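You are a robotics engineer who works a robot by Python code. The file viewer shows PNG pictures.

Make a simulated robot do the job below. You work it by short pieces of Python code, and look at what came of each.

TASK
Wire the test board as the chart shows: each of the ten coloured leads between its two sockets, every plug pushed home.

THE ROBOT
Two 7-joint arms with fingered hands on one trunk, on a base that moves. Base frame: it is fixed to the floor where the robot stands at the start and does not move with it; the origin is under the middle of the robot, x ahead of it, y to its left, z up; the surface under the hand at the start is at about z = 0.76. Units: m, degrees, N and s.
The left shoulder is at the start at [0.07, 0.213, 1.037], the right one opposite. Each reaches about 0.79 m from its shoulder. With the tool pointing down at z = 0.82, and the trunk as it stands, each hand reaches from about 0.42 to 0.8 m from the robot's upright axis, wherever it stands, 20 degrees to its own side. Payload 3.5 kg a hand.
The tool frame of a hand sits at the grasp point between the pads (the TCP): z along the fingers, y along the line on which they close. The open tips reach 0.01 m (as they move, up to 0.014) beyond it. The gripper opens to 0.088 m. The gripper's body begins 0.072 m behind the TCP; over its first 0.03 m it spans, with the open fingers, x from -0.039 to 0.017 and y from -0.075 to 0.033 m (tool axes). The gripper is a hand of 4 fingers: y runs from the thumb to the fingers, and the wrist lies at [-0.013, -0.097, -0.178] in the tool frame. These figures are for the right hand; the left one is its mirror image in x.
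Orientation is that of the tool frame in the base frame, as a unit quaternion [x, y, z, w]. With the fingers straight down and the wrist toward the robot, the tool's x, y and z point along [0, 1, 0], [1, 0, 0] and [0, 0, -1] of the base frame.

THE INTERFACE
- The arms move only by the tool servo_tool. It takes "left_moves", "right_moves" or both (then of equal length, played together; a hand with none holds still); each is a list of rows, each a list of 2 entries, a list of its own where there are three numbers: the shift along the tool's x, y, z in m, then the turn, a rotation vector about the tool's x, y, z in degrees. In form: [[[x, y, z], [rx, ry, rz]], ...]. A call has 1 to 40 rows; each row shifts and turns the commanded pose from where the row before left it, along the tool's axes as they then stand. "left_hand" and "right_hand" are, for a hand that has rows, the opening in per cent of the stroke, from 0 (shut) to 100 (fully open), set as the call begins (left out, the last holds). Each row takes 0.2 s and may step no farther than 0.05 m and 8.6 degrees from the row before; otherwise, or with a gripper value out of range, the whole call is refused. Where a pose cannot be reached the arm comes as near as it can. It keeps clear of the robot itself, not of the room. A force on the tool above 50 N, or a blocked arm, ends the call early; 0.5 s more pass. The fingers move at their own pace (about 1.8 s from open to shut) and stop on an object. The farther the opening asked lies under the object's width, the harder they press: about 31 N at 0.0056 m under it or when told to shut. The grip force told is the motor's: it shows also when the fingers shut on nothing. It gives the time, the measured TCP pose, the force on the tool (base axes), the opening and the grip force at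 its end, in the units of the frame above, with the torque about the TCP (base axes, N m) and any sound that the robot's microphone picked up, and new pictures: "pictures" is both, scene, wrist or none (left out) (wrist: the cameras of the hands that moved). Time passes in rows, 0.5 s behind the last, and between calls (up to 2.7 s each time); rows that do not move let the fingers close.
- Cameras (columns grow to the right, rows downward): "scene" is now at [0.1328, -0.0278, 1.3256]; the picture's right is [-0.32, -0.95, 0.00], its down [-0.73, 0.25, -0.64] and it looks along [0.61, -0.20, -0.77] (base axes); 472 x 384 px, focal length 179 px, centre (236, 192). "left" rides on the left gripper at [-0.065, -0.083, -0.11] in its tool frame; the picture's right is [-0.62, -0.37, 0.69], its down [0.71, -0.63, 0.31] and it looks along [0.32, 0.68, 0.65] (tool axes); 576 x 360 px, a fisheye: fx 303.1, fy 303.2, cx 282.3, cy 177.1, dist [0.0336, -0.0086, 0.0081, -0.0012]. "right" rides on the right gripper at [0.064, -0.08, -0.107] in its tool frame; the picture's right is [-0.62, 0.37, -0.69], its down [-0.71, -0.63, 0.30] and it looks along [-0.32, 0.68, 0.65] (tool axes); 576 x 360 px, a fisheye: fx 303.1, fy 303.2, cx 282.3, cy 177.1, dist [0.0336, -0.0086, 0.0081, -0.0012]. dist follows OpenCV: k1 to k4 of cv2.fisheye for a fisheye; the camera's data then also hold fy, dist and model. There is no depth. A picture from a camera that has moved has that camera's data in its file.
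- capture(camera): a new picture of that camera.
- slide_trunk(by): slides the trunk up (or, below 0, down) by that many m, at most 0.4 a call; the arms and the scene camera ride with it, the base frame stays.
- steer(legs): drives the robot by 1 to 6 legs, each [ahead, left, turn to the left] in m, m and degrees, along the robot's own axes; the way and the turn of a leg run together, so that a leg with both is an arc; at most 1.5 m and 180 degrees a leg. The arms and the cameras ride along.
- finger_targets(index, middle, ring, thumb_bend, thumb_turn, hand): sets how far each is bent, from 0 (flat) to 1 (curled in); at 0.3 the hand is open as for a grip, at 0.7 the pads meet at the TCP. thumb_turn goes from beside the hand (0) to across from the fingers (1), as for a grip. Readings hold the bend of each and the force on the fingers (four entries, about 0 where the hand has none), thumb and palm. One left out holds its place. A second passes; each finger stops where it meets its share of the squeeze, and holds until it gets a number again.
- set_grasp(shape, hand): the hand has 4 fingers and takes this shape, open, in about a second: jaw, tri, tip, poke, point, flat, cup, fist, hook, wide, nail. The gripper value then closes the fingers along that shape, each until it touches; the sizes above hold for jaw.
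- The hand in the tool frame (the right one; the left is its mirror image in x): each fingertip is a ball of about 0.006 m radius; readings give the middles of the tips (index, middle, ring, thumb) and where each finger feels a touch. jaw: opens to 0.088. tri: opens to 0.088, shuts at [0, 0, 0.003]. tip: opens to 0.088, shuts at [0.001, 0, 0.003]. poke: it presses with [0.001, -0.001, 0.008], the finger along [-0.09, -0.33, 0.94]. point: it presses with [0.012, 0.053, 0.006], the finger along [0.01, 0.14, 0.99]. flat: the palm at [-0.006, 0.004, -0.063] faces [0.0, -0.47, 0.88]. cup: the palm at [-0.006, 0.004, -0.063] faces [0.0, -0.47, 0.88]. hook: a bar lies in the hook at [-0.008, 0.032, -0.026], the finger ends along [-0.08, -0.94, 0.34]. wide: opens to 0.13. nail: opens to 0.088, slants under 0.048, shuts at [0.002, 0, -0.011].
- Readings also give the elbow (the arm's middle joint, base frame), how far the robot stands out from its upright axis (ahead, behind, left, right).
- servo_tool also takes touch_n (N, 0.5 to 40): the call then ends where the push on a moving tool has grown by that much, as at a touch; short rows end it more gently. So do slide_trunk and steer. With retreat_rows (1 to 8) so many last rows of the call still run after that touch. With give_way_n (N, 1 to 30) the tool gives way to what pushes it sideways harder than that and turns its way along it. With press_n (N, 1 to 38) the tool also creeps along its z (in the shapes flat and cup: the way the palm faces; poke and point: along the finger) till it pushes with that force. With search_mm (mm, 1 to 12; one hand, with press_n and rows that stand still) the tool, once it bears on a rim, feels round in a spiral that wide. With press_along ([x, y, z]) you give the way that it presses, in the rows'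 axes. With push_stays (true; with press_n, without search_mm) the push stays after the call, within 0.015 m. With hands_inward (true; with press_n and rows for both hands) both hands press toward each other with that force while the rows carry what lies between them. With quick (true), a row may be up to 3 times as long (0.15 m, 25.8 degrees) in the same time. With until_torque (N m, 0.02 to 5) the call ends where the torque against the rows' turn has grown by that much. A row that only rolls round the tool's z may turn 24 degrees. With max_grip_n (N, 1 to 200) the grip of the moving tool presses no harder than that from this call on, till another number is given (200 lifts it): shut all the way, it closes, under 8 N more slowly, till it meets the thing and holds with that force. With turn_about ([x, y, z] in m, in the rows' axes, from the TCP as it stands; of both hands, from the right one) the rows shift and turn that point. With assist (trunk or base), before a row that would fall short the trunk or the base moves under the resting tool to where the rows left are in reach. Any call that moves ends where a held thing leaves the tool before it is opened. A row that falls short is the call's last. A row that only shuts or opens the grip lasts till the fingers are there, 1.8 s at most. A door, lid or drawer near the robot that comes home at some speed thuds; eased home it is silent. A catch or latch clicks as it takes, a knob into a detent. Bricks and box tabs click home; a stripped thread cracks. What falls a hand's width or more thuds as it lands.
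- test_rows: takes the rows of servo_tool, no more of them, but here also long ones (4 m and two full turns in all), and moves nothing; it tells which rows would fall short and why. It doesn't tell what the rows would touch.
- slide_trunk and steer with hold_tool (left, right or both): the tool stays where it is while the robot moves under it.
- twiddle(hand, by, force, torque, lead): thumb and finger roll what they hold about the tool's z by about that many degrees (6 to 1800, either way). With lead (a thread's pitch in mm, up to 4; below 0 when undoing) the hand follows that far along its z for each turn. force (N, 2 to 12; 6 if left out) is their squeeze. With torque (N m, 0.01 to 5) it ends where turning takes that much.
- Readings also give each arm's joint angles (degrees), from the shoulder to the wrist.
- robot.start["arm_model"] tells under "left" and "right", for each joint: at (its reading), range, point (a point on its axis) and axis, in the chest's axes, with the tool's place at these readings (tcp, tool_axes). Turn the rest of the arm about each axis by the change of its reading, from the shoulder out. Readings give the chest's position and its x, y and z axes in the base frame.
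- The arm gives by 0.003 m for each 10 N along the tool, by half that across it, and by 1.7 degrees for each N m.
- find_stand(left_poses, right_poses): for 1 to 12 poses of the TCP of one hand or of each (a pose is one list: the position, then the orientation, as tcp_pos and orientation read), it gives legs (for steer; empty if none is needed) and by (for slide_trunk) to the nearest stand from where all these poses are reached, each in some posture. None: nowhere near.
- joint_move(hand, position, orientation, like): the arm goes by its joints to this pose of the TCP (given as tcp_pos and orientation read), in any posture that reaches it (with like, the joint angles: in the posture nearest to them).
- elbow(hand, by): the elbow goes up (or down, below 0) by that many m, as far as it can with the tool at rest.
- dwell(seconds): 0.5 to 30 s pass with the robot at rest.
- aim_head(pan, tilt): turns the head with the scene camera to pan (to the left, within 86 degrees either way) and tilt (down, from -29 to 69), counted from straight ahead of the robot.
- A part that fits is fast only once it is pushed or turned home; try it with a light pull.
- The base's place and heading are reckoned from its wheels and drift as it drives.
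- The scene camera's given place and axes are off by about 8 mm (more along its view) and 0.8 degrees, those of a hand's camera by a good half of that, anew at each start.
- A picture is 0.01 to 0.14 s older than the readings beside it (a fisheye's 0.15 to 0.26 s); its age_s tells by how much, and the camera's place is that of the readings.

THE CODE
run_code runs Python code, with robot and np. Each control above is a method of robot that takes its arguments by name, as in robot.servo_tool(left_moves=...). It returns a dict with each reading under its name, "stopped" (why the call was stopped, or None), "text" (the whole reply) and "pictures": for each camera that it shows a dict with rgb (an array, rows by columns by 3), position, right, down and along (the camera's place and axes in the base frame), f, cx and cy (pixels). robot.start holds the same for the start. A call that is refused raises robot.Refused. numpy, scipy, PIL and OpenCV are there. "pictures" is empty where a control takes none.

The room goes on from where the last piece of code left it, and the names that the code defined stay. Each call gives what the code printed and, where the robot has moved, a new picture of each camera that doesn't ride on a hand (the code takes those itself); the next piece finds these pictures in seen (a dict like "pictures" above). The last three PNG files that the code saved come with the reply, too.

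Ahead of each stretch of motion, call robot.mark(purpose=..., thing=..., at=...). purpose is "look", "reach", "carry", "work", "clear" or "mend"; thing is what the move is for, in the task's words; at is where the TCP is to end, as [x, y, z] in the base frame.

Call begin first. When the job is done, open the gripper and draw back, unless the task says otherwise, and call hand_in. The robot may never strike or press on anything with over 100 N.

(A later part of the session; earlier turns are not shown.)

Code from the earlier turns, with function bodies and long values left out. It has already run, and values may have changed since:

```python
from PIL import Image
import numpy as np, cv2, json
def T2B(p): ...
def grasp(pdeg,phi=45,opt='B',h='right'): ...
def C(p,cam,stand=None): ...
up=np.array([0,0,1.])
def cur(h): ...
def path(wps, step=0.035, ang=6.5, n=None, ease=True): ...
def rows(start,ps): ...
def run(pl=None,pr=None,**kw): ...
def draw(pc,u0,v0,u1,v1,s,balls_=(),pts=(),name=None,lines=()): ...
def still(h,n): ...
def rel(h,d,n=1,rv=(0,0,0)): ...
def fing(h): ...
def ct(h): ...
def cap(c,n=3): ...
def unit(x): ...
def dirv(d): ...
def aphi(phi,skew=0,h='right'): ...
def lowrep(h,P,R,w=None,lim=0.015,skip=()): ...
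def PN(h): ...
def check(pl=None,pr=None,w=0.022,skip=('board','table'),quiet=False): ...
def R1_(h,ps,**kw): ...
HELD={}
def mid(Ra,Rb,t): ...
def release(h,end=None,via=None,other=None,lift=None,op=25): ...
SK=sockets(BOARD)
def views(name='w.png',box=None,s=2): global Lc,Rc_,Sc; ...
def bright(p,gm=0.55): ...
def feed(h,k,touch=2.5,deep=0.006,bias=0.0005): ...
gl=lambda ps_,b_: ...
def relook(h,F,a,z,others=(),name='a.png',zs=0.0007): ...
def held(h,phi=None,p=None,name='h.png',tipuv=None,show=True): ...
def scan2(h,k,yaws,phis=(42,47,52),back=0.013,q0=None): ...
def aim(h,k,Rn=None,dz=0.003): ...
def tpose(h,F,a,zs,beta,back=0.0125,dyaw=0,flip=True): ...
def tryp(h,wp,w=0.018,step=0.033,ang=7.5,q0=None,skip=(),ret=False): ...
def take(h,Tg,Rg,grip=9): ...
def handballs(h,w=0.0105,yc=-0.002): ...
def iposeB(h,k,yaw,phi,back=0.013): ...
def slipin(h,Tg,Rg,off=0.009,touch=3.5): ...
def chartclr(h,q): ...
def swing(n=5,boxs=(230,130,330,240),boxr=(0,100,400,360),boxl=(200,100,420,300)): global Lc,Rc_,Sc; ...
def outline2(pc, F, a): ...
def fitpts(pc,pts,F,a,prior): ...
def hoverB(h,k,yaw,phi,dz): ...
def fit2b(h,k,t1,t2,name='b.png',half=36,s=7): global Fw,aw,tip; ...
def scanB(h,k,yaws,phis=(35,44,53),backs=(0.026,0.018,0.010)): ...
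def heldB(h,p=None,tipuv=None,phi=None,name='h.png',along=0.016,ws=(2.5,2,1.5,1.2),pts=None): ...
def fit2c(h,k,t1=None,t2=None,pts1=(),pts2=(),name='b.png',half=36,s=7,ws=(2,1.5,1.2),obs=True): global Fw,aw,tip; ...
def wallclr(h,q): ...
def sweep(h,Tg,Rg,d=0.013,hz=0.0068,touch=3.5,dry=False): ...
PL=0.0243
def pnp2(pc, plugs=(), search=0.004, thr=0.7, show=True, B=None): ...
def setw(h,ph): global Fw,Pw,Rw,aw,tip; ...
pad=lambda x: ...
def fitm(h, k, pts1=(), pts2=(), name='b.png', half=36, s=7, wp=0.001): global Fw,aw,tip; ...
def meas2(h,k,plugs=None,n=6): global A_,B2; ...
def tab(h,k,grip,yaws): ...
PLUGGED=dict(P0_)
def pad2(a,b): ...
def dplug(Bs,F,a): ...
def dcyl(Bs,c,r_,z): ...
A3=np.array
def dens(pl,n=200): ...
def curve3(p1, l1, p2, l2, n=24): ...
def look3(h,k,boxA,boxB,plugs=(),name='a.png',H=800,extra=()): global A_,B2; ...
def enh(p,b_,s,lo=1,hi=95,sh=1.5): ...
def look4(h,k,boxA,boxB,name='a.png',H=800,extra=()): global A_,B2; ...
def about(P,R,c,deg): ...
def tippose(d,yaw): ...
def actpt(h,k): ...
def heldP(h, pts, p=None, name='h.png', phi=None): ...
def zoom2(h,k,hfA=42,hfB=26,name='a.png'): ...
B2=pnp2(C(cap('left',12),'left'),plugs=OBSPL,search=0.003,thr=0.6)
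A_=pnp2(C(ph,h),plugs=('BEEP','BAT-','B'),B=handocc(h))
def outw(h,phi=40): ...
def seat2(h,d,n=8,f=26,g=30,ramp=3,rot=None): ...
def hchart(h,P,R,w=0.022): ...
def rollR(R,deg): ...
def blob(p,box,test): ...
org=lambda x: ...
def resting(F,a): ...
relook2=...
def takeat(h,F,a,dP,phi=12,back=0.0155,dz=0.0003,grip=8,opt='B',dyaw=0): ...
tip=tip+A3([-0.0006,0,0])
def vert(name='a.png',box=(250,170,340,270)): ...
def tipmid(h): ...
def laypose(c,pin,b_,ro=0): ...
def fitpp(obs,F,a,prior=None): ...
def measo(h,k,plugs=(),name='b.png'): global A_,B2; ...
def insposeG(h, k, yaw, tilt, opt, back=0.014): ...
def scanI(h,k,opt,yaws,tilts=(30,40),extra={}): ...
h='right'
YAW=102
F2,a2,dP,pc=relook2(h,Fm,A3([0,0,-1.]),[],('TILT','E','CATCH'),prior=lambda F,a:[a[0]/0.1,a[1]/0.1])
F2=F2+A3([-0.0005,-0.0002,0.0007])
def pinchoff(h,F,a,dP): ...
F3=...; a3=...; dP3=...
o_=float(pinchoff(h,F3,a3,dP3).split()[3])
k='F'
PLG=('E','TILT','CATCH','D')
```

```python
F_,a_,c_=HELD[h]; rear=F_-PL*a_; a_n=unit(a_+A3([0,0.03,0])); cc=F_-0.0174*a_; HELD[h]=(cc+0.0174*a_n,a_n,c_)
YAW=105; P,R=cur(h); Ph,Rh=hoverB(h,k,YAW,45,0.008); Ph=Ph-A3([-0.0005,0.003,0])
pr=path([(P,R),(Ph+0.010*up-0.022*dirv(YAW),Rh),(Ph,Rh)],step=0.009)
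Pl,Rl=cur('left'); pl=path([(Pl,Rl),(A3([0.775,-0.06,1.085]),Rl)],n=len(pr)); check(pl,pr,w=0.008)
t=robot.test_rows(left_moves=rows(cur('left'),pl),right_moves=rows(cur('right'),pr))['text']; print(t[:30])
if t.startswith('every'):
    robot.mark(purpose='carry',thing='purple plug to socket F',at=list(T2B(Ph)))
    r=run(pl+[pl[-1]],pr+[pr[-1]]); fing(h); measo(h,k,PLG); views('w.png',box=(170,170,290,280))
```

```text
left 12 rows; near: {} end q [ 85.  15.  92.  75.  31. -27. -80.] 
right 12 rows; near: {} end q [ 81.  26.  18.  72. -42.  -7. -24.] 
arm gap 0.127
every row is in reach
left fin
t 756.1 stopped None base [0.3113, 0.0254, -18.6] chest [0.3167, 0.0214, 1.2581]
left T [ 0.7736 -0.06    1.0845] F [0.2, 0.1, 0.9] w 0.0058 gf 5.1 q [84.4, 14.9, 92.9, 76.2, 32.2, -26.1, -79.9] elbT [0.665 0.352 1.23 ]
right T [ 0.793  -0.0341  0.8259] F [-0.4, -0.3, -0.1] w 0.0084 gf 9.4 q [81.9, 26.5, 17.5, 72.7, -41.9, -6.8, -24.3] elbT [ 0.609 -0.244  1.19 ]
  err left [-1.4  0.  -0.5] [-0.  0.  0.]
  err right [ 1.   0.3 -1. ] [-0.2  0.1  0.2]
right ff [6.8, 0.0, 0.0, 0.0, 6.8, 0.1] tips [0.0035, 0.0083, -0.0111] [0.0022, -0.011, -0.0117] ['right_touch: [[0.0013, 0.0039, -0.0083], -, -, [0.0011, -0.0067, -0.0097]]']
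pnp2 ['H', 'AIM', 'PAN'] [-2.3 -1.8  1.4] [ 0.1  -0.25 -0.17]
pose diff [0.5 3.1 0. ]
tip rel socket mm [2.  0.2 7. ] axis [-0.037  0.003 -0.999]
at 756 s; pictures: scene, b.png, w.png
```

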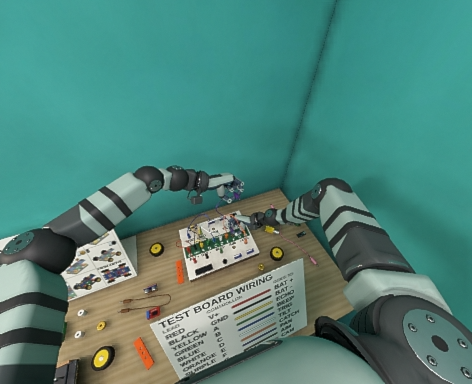

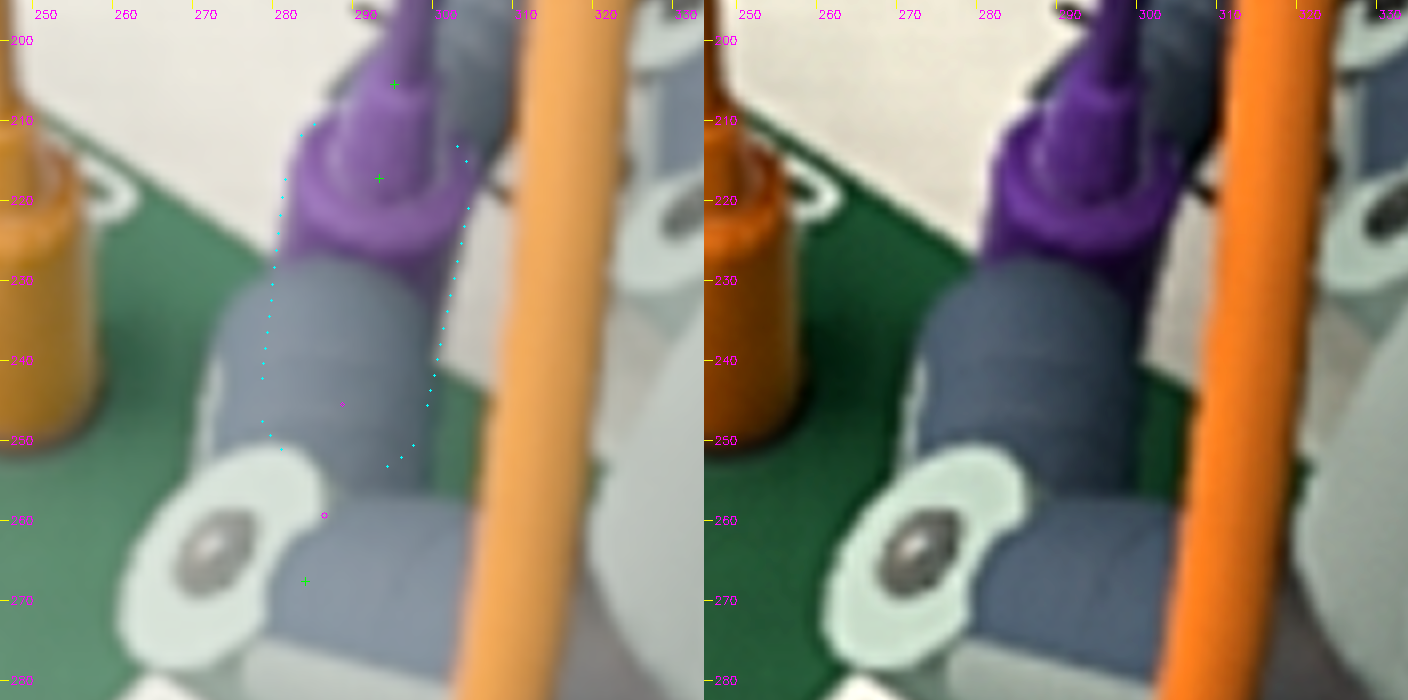

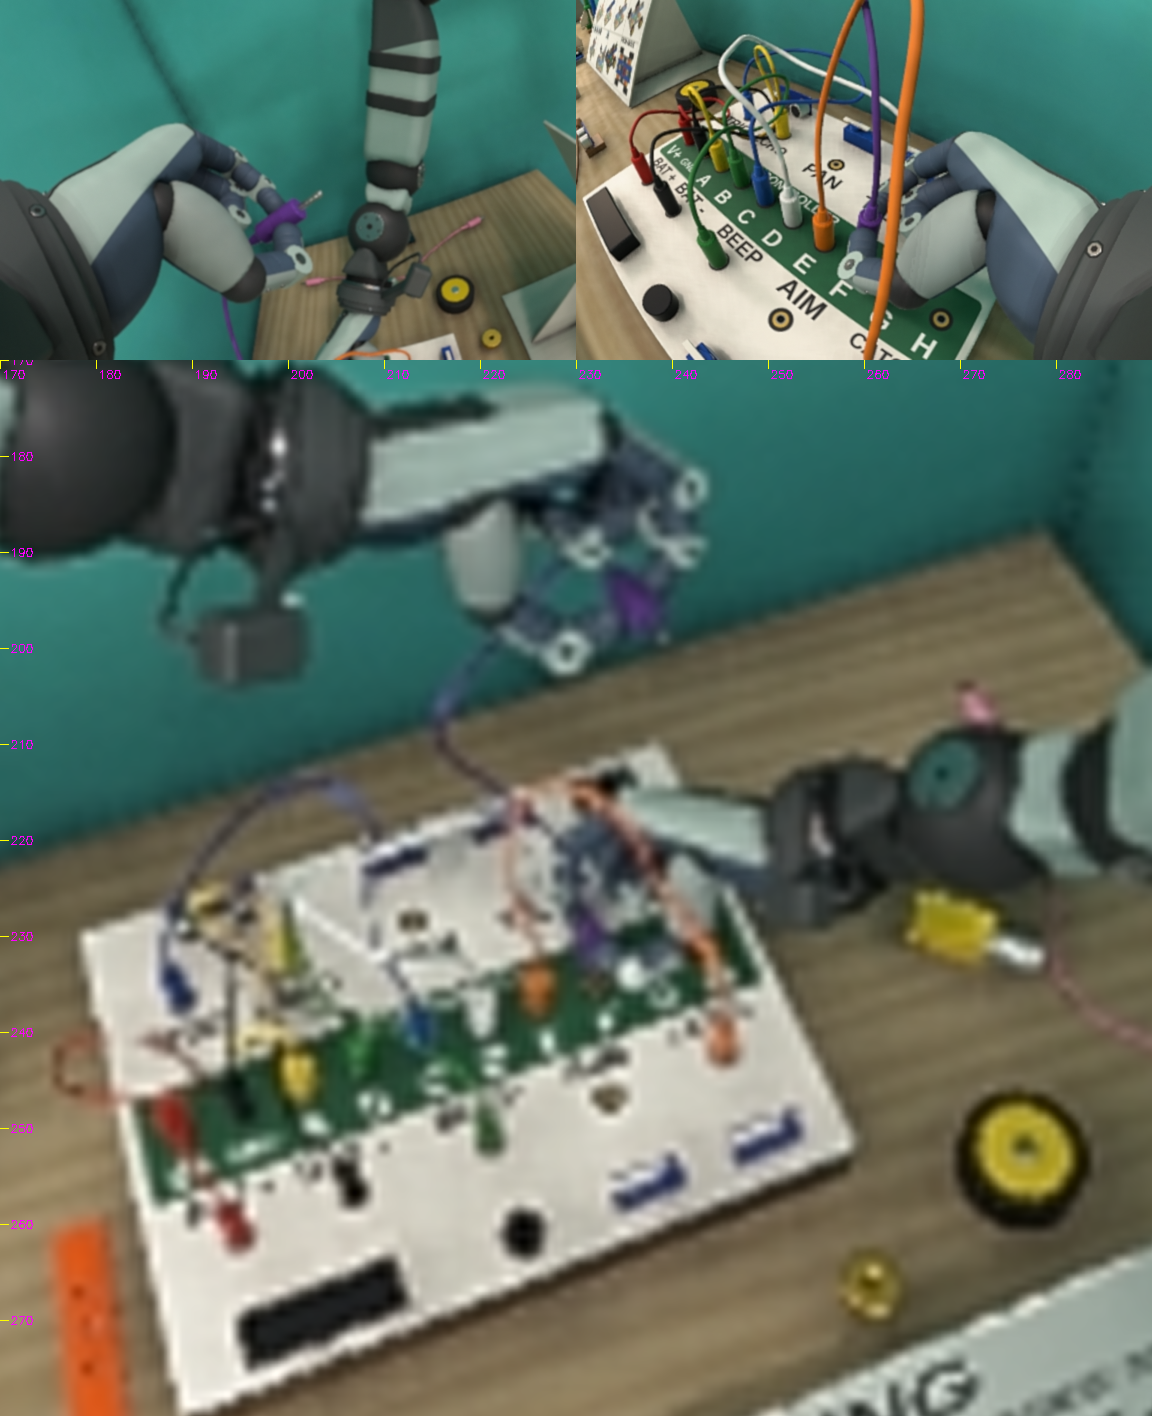

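```python
robot.mark(purpose='work',thing='push the purple plug into socket F',at=list(T2B(SK[k]+0.008*up)))
F_,a_,c_=HELD[h]; cc=F_-0.0174*a_; a_n=unit(aphi(180-47,np.degrees(np.arcsin(a_[1])),h)); HELD[h]=(cc+0.0174*a_n,a_n,c_); setw(h,cap(h,1)); print(np.round((tip-SK[k])*1e3,1))
r=R1_(h,aim(h,k),touch_n=3); fing(h); measo(h,k,PLG)
if np.linalg.norm((tip-SK[k])[:2])<0.004 and not r['stopped']:
    feed(h,k,touch=2,bias=0); measo(h,k,PLG,name='a.png'); vert('b.png')
```

```text
pose diff [0.5 3.1 0. ]
[1.9 0.8 7. ]
t 757.6 stopped None base [0.3113, 0.0254, -18.6] chest [0.3168, 0.0214, 1.2581]
right T [ 0.7917 -0.0346  0.8232] F [1.3, 0.1, 0.4] w 0.0084 gf 9.4 q [81.3, 26.5, 17.5, 72.5, -42.2, -6.6, -24.6] elbT [ 0.607 -0.244  1.19 ]
  err right [0.6 0.2 1.3] [-0.1 -0.1 -0. ]
right ff [6.8, 0.1, 0.0, 0.0, 6.7, 0.0] tips [0.0035, 0.0083, -0.0111] [0.0022, -0.011, -0.0117] ['right_touch: [[0.0011, 0.0042, -0.0078], -, -, [0.0008, -0.0073, -0.0094]]']
pnp2 ['H', 'AIM', 'PAN'] [-1.9 -1.1  0.5] [ 0.09 -0.2  -0.25]
pose diff [-0.6  3.3 -0.1]
tip rel socket mm [-0.6  0.4  4.2] axis [-0.041  0.021 -0.999]
t 760.4 stopped stopped in row 11 (right hand): the force on the tool changed by as much as was asked; the commanded pose now lies on the row's line, as far along as the tool got base [0.3113, 0.0254, -18.6] chest [0.3168, 0.0214, 1.258]
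right T [ 0.7892 -0.0354  0.8155] F [1.2, 0.3, -0.9] w 0.0083 gf 8.8 q [79.6, 26.3, 17.9, 70.5, -42.6, -7.1, -24.4] elbT [ 0.606 -0.242  1.184]
  err right [-3.  -0.3  2.5] [-0.1  0.2 -0. ]
tip rel socket mm [-3.1 -0.3 -3.5] F [1.2, 0.3, -0.9]
right ff [6.9, 0.1, 0.0, 0.0, 6.6, 0.0] tips [0.0035, 0.0083, -0.0111] [0.0022, -0.011, -0.0117] ['right_touch: [[-0.0003, 0.0042, -0.0088], -, -, [0.0014, -0.0072, -0.0095]]']
pnp2 ['H', 'AIM', 'PAN'] [-1.5 -1.6  1.5] [ 0.15 -0.17 -0.27]
pose diff [ 1.3  3.  -0.5]
tip rel socket mm [-1.1 -0.6 -3.9] axis [-0.041  0.019 -0.999]
at 760 s; pictures: scene, a.png, b.png
```

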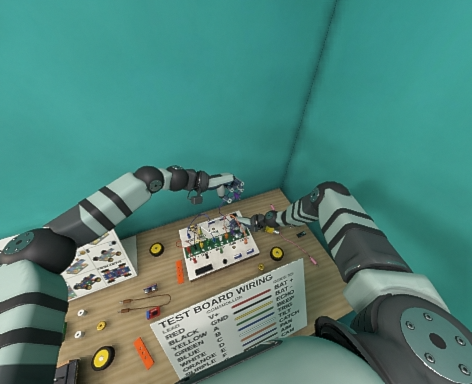

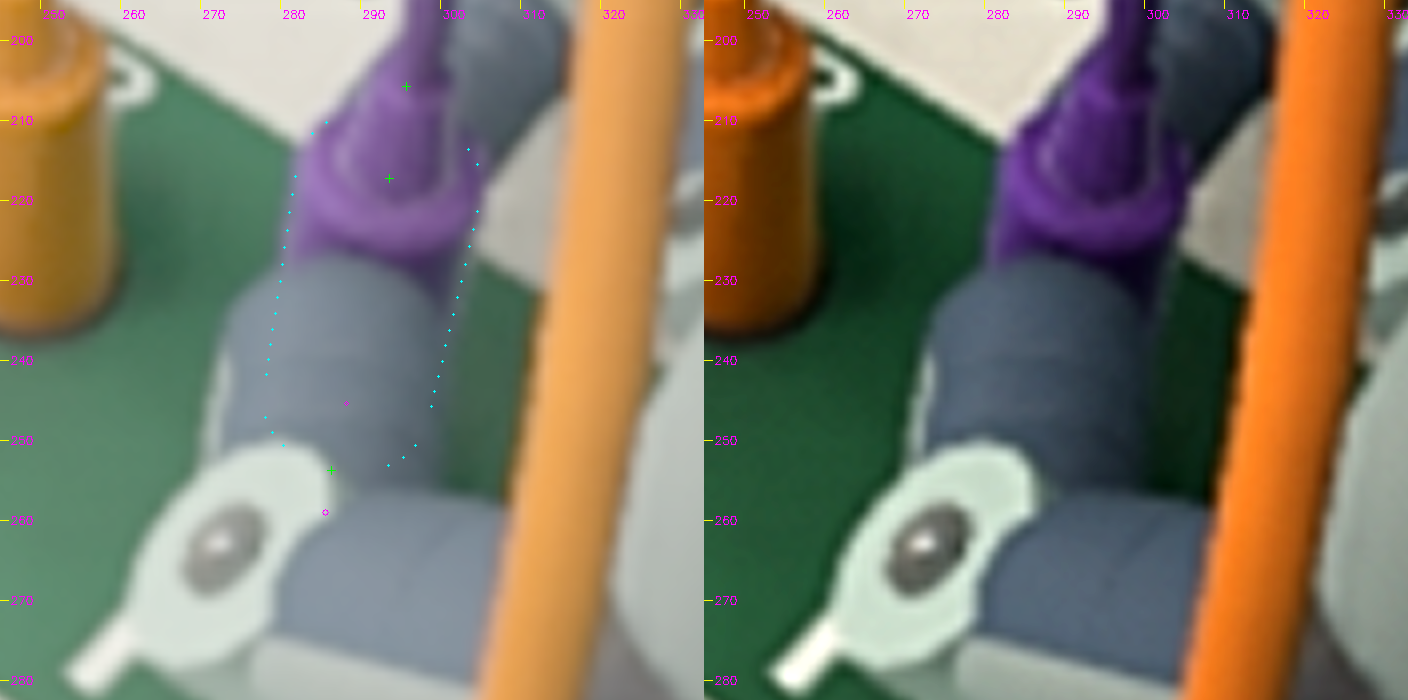

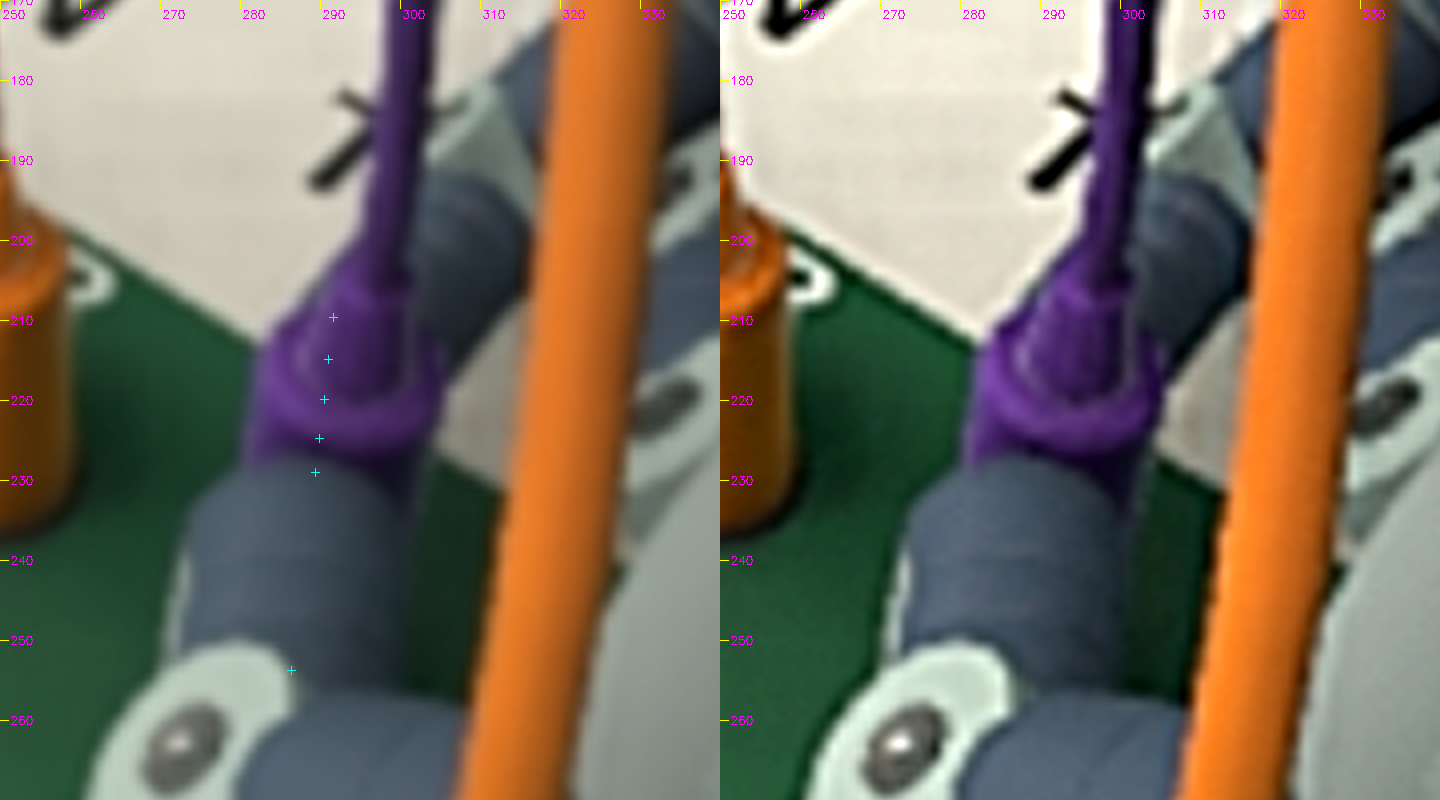

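```python
print(outw(h),tipmid(h))
r=seat2(h,A3([-0.0005,-0.0003,0]),n=9,f=25,g=30,ramp=3,rot=grasp(YAW,41,'A',h)); measo(h,k,PLG); print(tipmid(h)); vert()
```

```text
[-0.1 -3.2] [-1.7 -0.1 29.2]
t 762.5 stopped None base [0.3113, 0.0254, -18.6] chest [0.3126, 0.0245, 1.2578]
right T [ 0.7925 -0.035   0.8008] F [-4.7, 1.8, 23.3] w 0.0067 gf 30.3 q [77.5, 24.5, 17.8, 67.7, -41.9, -5.2, -25.8] elbT [ 0.607 -0.234  1.172]
  err right [  3.6   1.2 -14.3] [ 0.8 -0.8  0.4]
right ff [30.1, 0.1, 0.0, 0.1, 34.8, 0.0] tips [0.0026, 0.0069, -0.0107] [0.005, -0.0115, -0.0125] ['right_touch: [[0.0007, 0.0031, -0.0074], -, -, [0.0027, -0.0077, -0.0091]]']
['heard: snap'] moved mm [  3.3   0.3 -14.7] F (T) [-5.   0.4 23.3] outw [ 0.7 -3.9]
pnp2 ['H', 'AIM'] [-2.8 -2.4  0.3] [ 0.08 -0.17 -0.27]
pose diff [-0.9  3.3  0.6]
tip rel socket mm [  0.9  -1.  -17.2] axis [-0.006 -0.027 -1.   ]
[-0.2 -0.2 16.6]
at 762 s; pictures: scene, b.png, a.png
```

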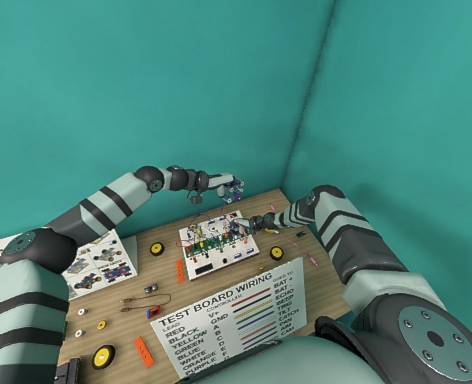

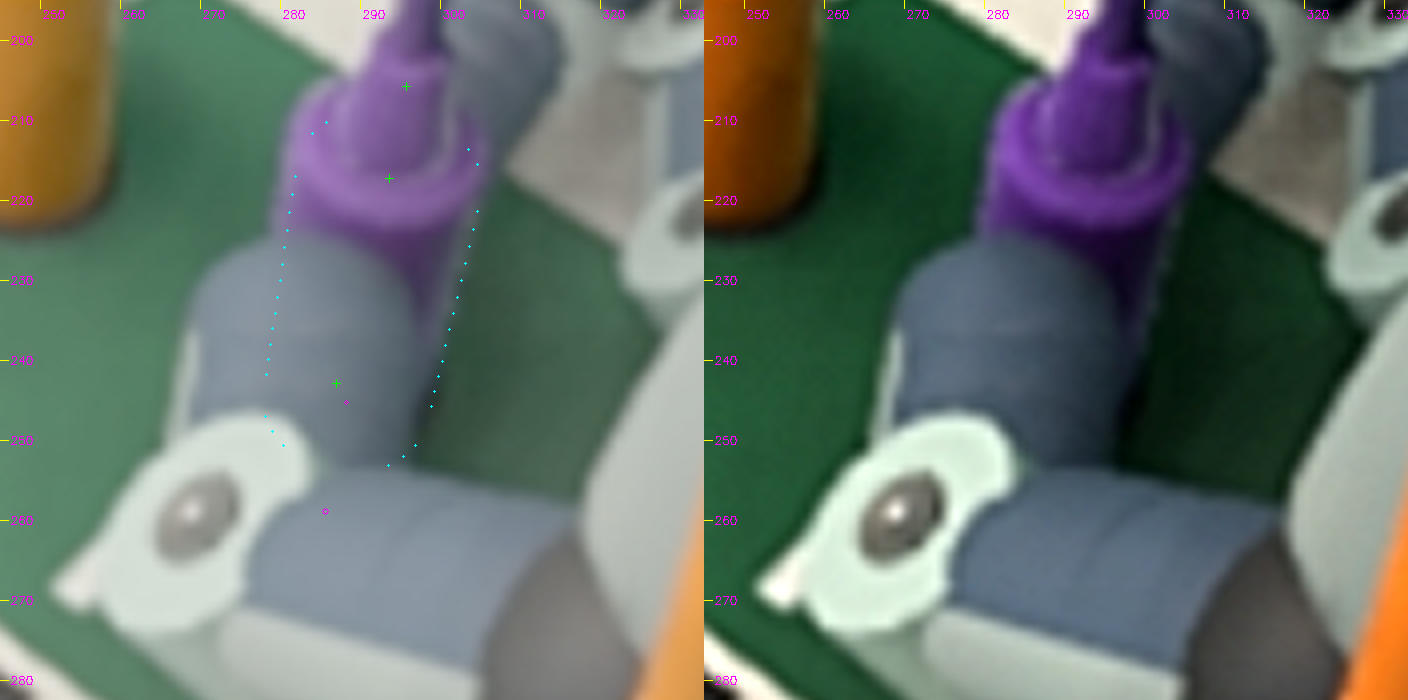

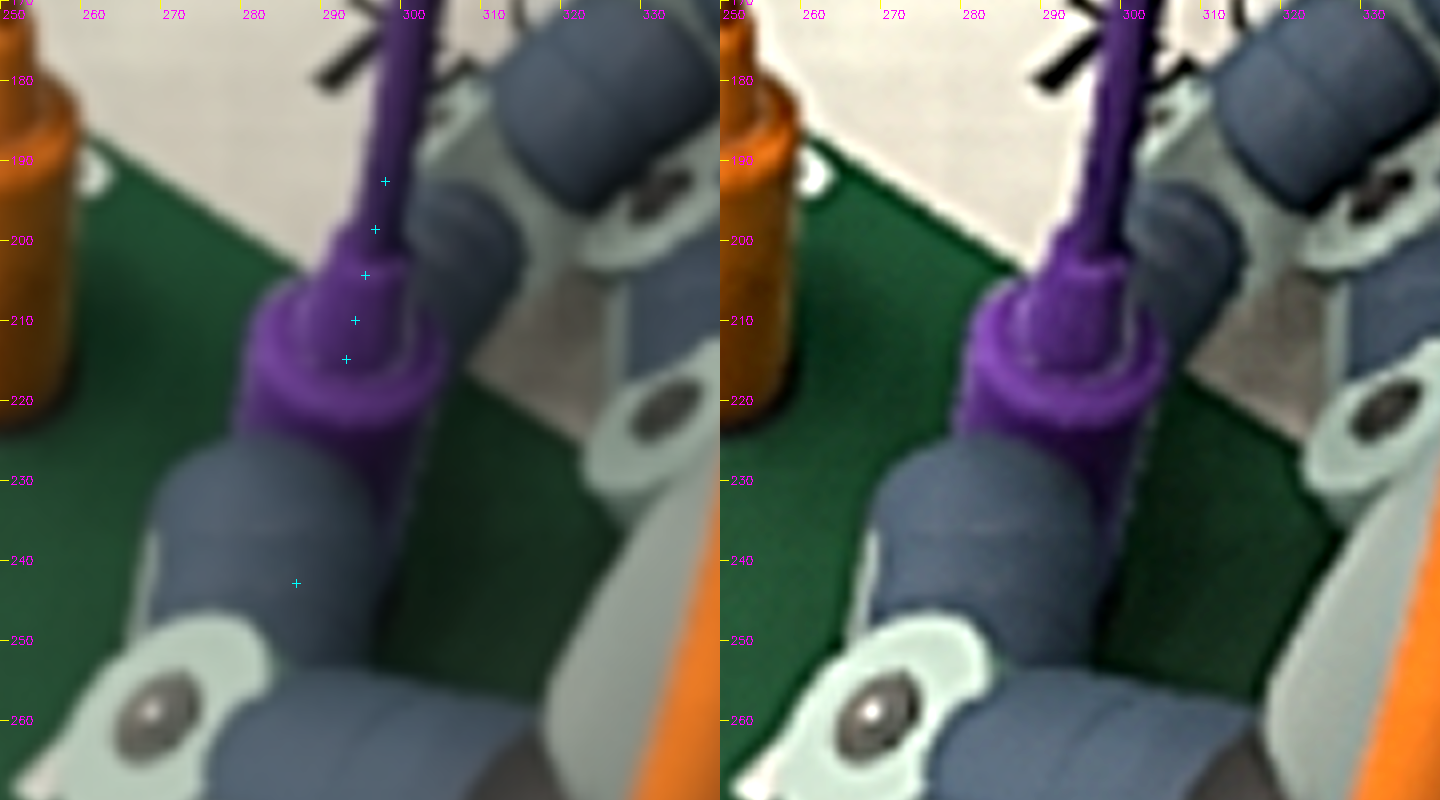

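```python
PLUGGED['F']='purple'
P,R=cur('right'); Rt=grasp(95,44,'A'); end=(A3([0.882,-0.16,0.825]),Rt); print(end[0]+Rt@ct('right')[0],lowrep('right',*end,0.022,lim=0.03))
pr=release('right',end,[(P+A3([0.016,-0.04,0.032]),R),(A3([0.85,-0.125,0.84]),mid(R,Rt,0.6))])
Pl,Rl=cur('left'); Rp=grasp(-8,44,'B','left'); tg=A3([0.86,0.032,0.975])
pl=[(Pl,Rl)]*4+tryp('left',[(Pl,Rl),(A3([0.815,-0.01,1.045]),mid(Rl,Rp,0.5)),(tg,Rp)],step=0.016,ang=5.5,w=0.008)
pl,pr=pad2(pl,pr); check(pl,pr)
t=robot.test_rows(left_moves=rows(cur('left'),pl),right_moves=rows(cur('right'),pr))['text']; print(t[:200])
if t.startswith('every'):
    robot.mark(purpose='carry',thing='other purple plug to socket PAN',at=list(T2B(SK['PAN']+0.01*up)))
    r=run(pl,pr,right_hand=22); fing('left'); views('w.png',box=(170,170,290,280))
```

```text
[ 0.80481121 -0.19501753  0.94606563] {}
t 763.3 stopped None base [0.3114, 0.0254, -18.6] chest [0.3168, 0.0223, 1.2574]
right T [ 0.7919 -0.0358  0.8015] F [1.9, 2.1, 4.5] w 0.0045 gf 29.8 q [79.1, 24.7, 17.2, 70.1, -41.1, -4.1, -26.1] elbT [ 0.608 -0.233  1.179]
  err right [-0.6 -0.8 -9.1] [-0.5  0.6 -0.3]
right ff [27.8, 0.0, 0.0, 0.0, 29.1, 0.0] tips [0.0028, 0.0085, -0.0097] [0.0049, -0.0121, -0.011] ['right_touch: [[0.0, 0.0028, -0.0074], -, -, [0.0027, -0.007, -0.0076]]']
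16 rows {} {} end [  90.   21.   67.   93.   13.   16. -139.] lim [77. 38. 55. 51. 52. 89. 33.] dq 5 
left 20 rows; near: {} end q [  90.   21.   67.   93.   13.   16. -139.] 
right 20 rows; near: {'chart': 0.043, 'F': 0.006} end q [ 60.  28.  42.  21. -40. -36. -10.] 
arm gap 0.131
every row is in reach
left fingertips at the last pose, as now bent (base frame): [[0.824, -0.207, 0.982], [0.811, -0.192, 1.016], [0.817, -0.192, 1.03], [0.833, -0.19, 0.983]]
right fingertips at the
t 768.3 stopped None base [0.3113, 0.0254, -18.6] chest [0.3166, 0.0228, 1.2572]
left T [0.8607 0.0319 0.9766] F [0.8, 0.2, -0.4] w 0.0066 gf 4.6 q [90.0, 21.9, 66.5, 93.9, 12.6, 16.4, -138.5] elbT [0.66  0.391 1.247]
right T [ 0.8782 -0.1632  0.8234] F [-0.2, 0.3, -0.7] w 0.0203 gf 0.0 q [62.7, 29.6, 36.2, 26.7, -42.3, -31.8, -8.9] elbT [ 0.573 -0.247  1.114]
  err left [ 0.7 -0.1  1.6] [ 0.  -0.2 -0.1]
  err right [-3.8 -3.2 -1.6] [-0.2 -0.1  0.1]
left ff [4.4, 0.0, 0.0, 0.0, 4.4, 0.0] tips [-0.0047, 0.0084, -0.0101] [-0.0028, -0.0119, -0.0107] ['left_touch: [[-0.0033, 0.0038, -0.0103], -, -, [-0.0027, -0.0083, -0.0102]]']
at 768 s; pictures: scene, w.png
```

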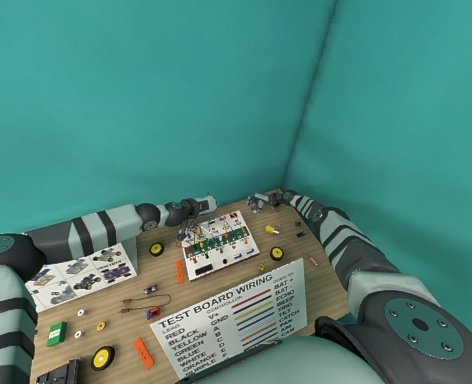

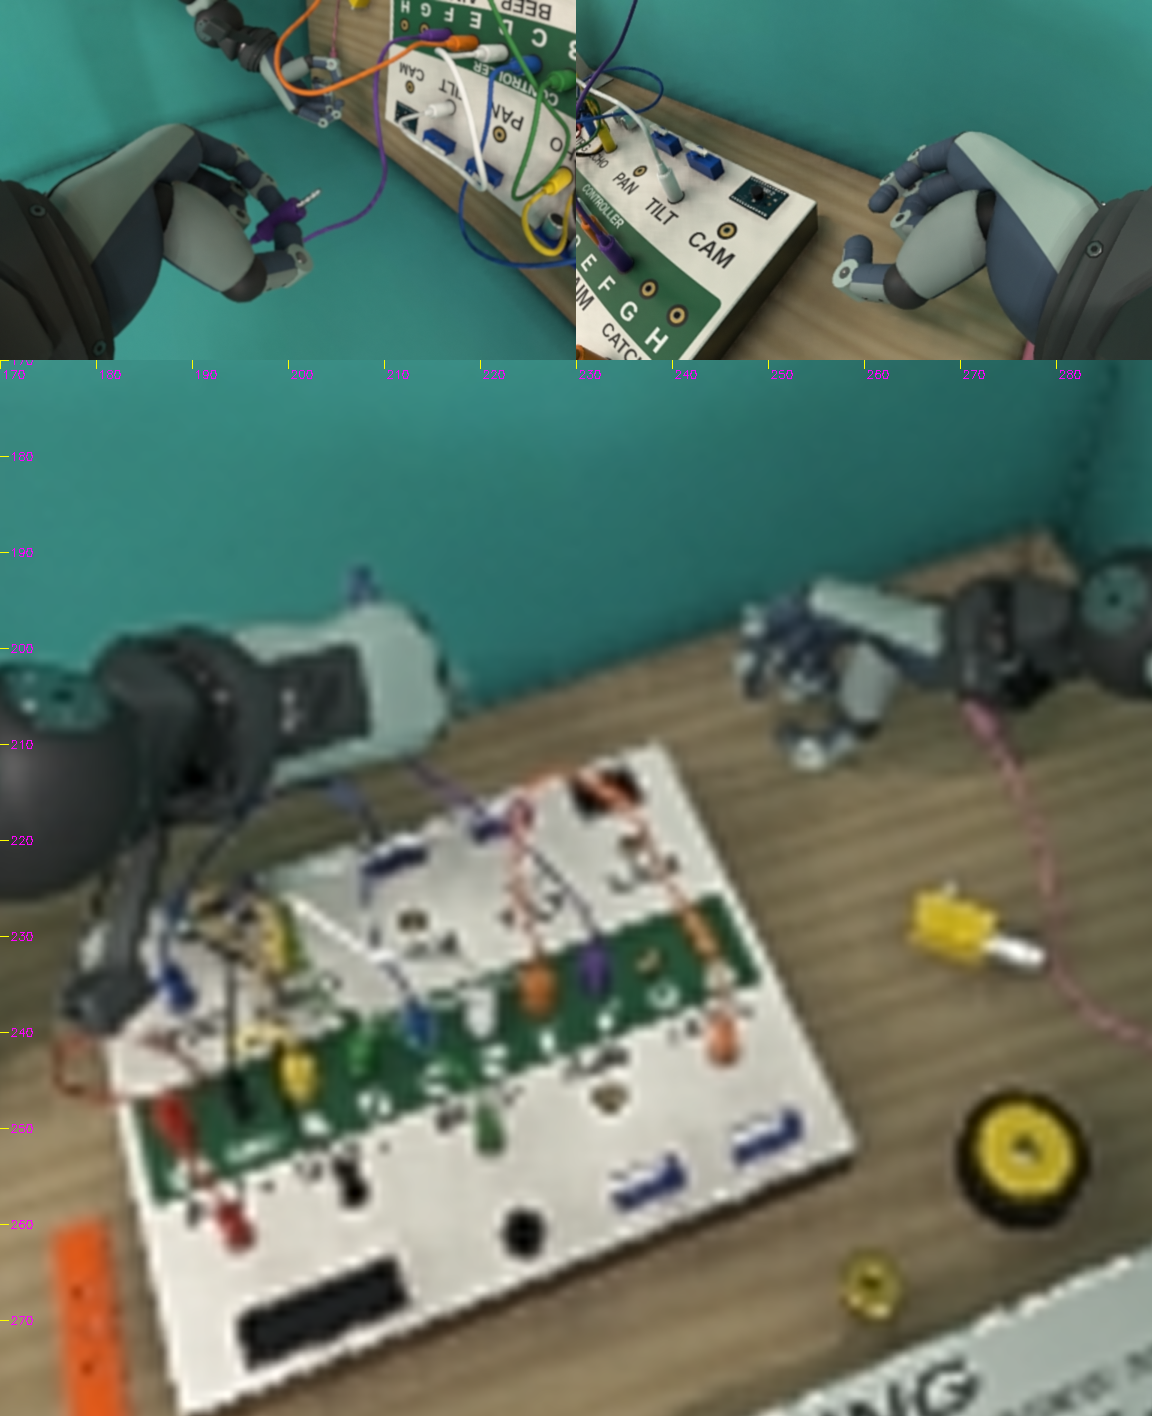

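```python
Lc=pnp2(C(cap('left',5),'left'),('TILT','F','E')); Rc_=pnp2(C(cap('right',5),'right'),('TILT','F'))
Image.fromarray(np.hstack([draw(Lc,376,20,576,280,3.4,pts=[SK['PAN']])[:880],draw(Rc_,0,40,130,220,4.9,pts=[SK['PAN']])[:880]])).save('a.png')
print(Lc['position'],Rc_['position'])
```

```text
pnp2 ['G', 'H', 'PAN', 'CAM'] [ 0.7  1.3 -3. ] [-0.31  0.07 -0.05]
pnp2 ['G', 'H', 'PAN'] [-2.4 -1.9  2.3] [ 0.06 -0.39 -0.12]
[0.74608442 0.14324488 1.01040397] [ 0.79162895 -0.19442609  0.95394117]
at 768 s; pictures: a.png
```

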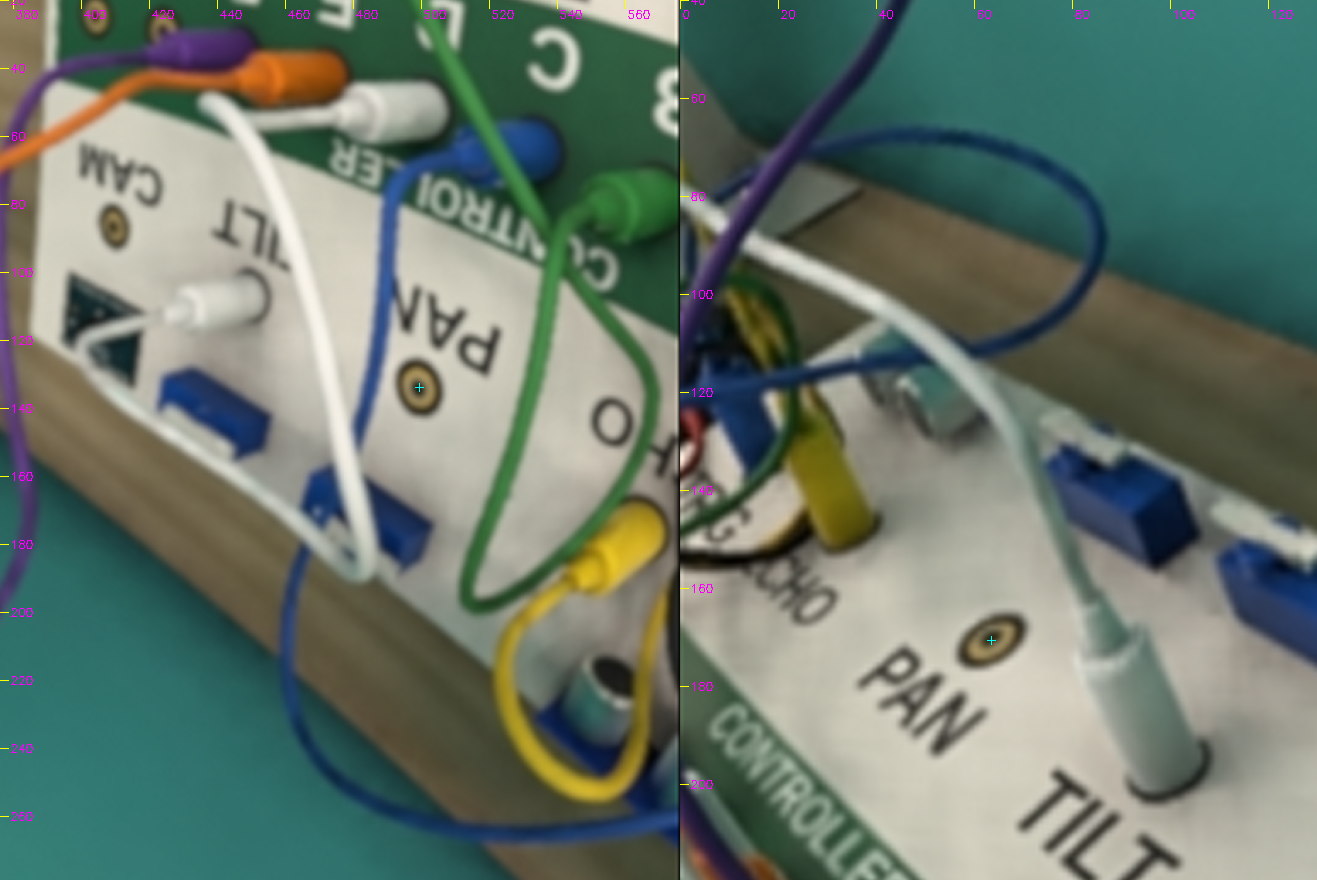

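```python
Xw,D=curve3(Rc_,[(86,163),(77,144),(67,124),(55,111),(40,101),(20,91),(0,80)],Lc,[(425,112),(410,115),(400,123),(410,136),(430,149),(450,163),(470,181),(482,189)],n=9); print(np.round(Xw,3),np.round(D*1e3,1))
Xb,D=curve3(Rc_,[(10,119),(30,116),(50,112),(70,107),(82,97),(86,87),(80,76),(65,69),(45,67),(25,71)],Lc,[(492,78),(489,100),(485,130),(478,155),(465,185),(460,215),(466,240),(485,257),(515,264),(550,265),(575,262)],n=10); print(np.round(Xb,3),np.round(D*1e3,1))
h='left'; k='PAN'
for yaw in (-18,-8,2):
    P_,R_=insposeG(h,k,yaw,35,'A',0.013); Ph,Rh=insposeG(h,k,yaw,45,'A',0.03); print(yaw,lowrep(h,P_,R_,0.008,lim=0.025),lowrep(h,Ph,Rh,0.008,lim=0.025),'cam',np.round(Ph+Rh@ct(h)[0],3),np.round(P_+R_@ct(h)[0],3))
held(h,phi=25,name='h.png',tipuv=(319,191))
```

```text
[[ 0.853 -0.025  0.83 ]
 [ 0.853 -0.025  0.841]
 [ 0.853 -0.023  0.852]
 [ 0.853 -0.017  0.86 ]
 [ 0.854 -0.004  0.865]
 [ 0.852  0.01   0.869]
 [ 0.846  0.017  0.877]
 [ 0.841  0.024  0.884]
 [ 0.836  0.036  0.89 ]] [0.2 0.  0.4 0.2 0.  0.4 0.3 0.2 0.6]
[[0.834 0.053 0.854]
 [0.847 0.051 0.849]
 [0.861 0.047 0.845]
 [0.874 0.043 0.841]
 [0.891 0.042 0.839]
 [0.906 0.049 0.842]
 [0.911 0.068 0.852]
 [0.903 0.085 0.859]
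 [0.891 0.099 0.864]
 [0.878 0.116 0.863]] [0.9 0.1 0.6 1.2 0.1 0.1 0.  0.3 0.6 0.5]
-18 {'board': (0.006, 17), 'sPAN': (0.016, 17), 'V+': (0.012, 12), 'BAT+': (0.024, 12), 'GND': (0.016, 12), 'ECHO': (0.02, 19), 'C': (0.022, 9), 'D': (0.015, 9), 'TILT': (0.024, 38)} {'board': (0.023, 17), 'sPAN': (0.02, 17), 'V+': (0.013, 12), 'BAT+': (0.017, 12), 'GND': (0.018, 12), 'ECHO': (0.022, 19), 'C': (0.024, 9), 'D': (0.02, 9)} cam [0.768 0.147 0.851] [0.773 0.145 0.853]
-8 {'board': (0.006, 17), 'sPAN': (0.021, 17), 'BAT+': (0.012, 12), 'GND': (0.025, 12), 'ECHO': (0.021, 19), 'D': (0.016, 9), 'TILT': (0.021, 38)} {'board': (0.023, 17), 'sPAN': (0.024, 17), 'BAT+': (0.006, 12), 'ECHO': (0.022, 17), 'D': (0.02, 9), 'TILT': (0.025, 26)} cam [0.749 0.131 0.851] [0.755 0.13  0.853]
2 {'board': (0.006, 17), 'sPAN': (0.024, 16), 'BAT+': (0.019, 12), 'BAT-': (0.013, 12), 'ECHO': (0.021, 17), 'B': (0.024, 23), 'C': (0.023, 23), 'D': (0.019, 9), 'TILT': (0.019, 28), 'E': (0.025, 9)} {'board': (0.023, 17), 'BAT+': (0.017, 12), 'BAT-': (0.01, 12), 'ECHO': (0.022, 17), 'D': (0.022, 9), 'TILT': (0.023, 26)} cam [0.734 0.111 0.851] [0.74  0.112 0.853]
phi -0.9 skew -10.9 off 1.4 along 11.1 [(9, 9)]
at 768 s; pictures: h.png
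```

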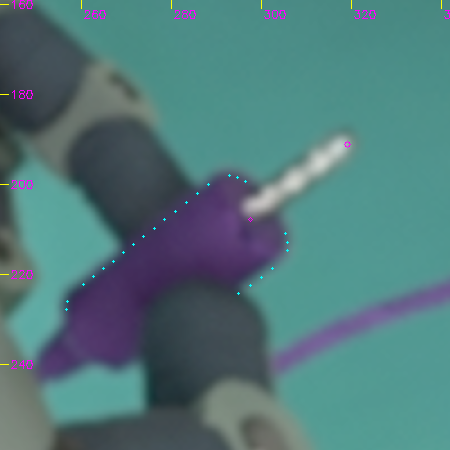

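```python
YAW=-17; Rh=grasp(YAW,46,'B',h); c=SK[k]+0.075*up+0.014*dirv(YAW)+A3([0,-0.003,0]); Ph=c-Rh@PN(h); P,R=cur(h)
ps=path([(P,R),(Ph+0.05*up,Rh),(Ph,Rh)],step=0.008,ease=False); check(ps,None,w=0.008)
r=R1_(h,ps,touch_n=4); fing(h)
OBSPL=('TILT','F'); meas2(h,k,('TILT','E','D','ECHO')); Image.fromarray(np.hstack([A_['rgb'],B2['rgb']])).save('w.png'); zoom2(h,k,hfA=50,hfB=40)
```

```text
left 15 rows; near: {} end q [  75.   14.   61.   70.   -2.    0. -153.] 
arm gap 0.168
t 773.3 stopped None base [0.3113, 0.0254, -18.6] chest [0.3171, 0.0208, 1.2558]
left T [0.8713 0.0215 0.8643] F [0.0, -0.6, 0.0] w 0.0066 gf 4.8 q [76.0, 14.5, 59.4, 71.9, -2.9, 1.2, -152.5] elbT [0.658 0.356 1.171]
  err left [-1.9 -0.5 -0.7] [-0.3  0.2 -0. ]
left ff [4.3, 0.1, 0.0, 0.0, 4.4, 0.0] tips [-0.0047, 0.0084, -0.0101] [-0.0028, -0.0119, -0.0107] ['left_touch: [[-0.0033, 0.0039, -0.0101], -, -, [-0.0031, -0.0084, -0.0113]]']
pnp2 ['PAN', 'CAM'] [ 1.2  1.8 -2.8] [-0.4  -0.15 -0.08]
pose diff [1.3 3.7 1.2]
pnp2 ['G', 'H', 'PAN', 'CAM'] [-2.5 -2.3  0.8] [ 0.02 -0.31 -0.24]
tip rel socket mm [-2.2  5.4 55.6] axis [-0.61   0.374 -0.698]
at 773 s; pictures: scene, b.png, w.png, a.png
```

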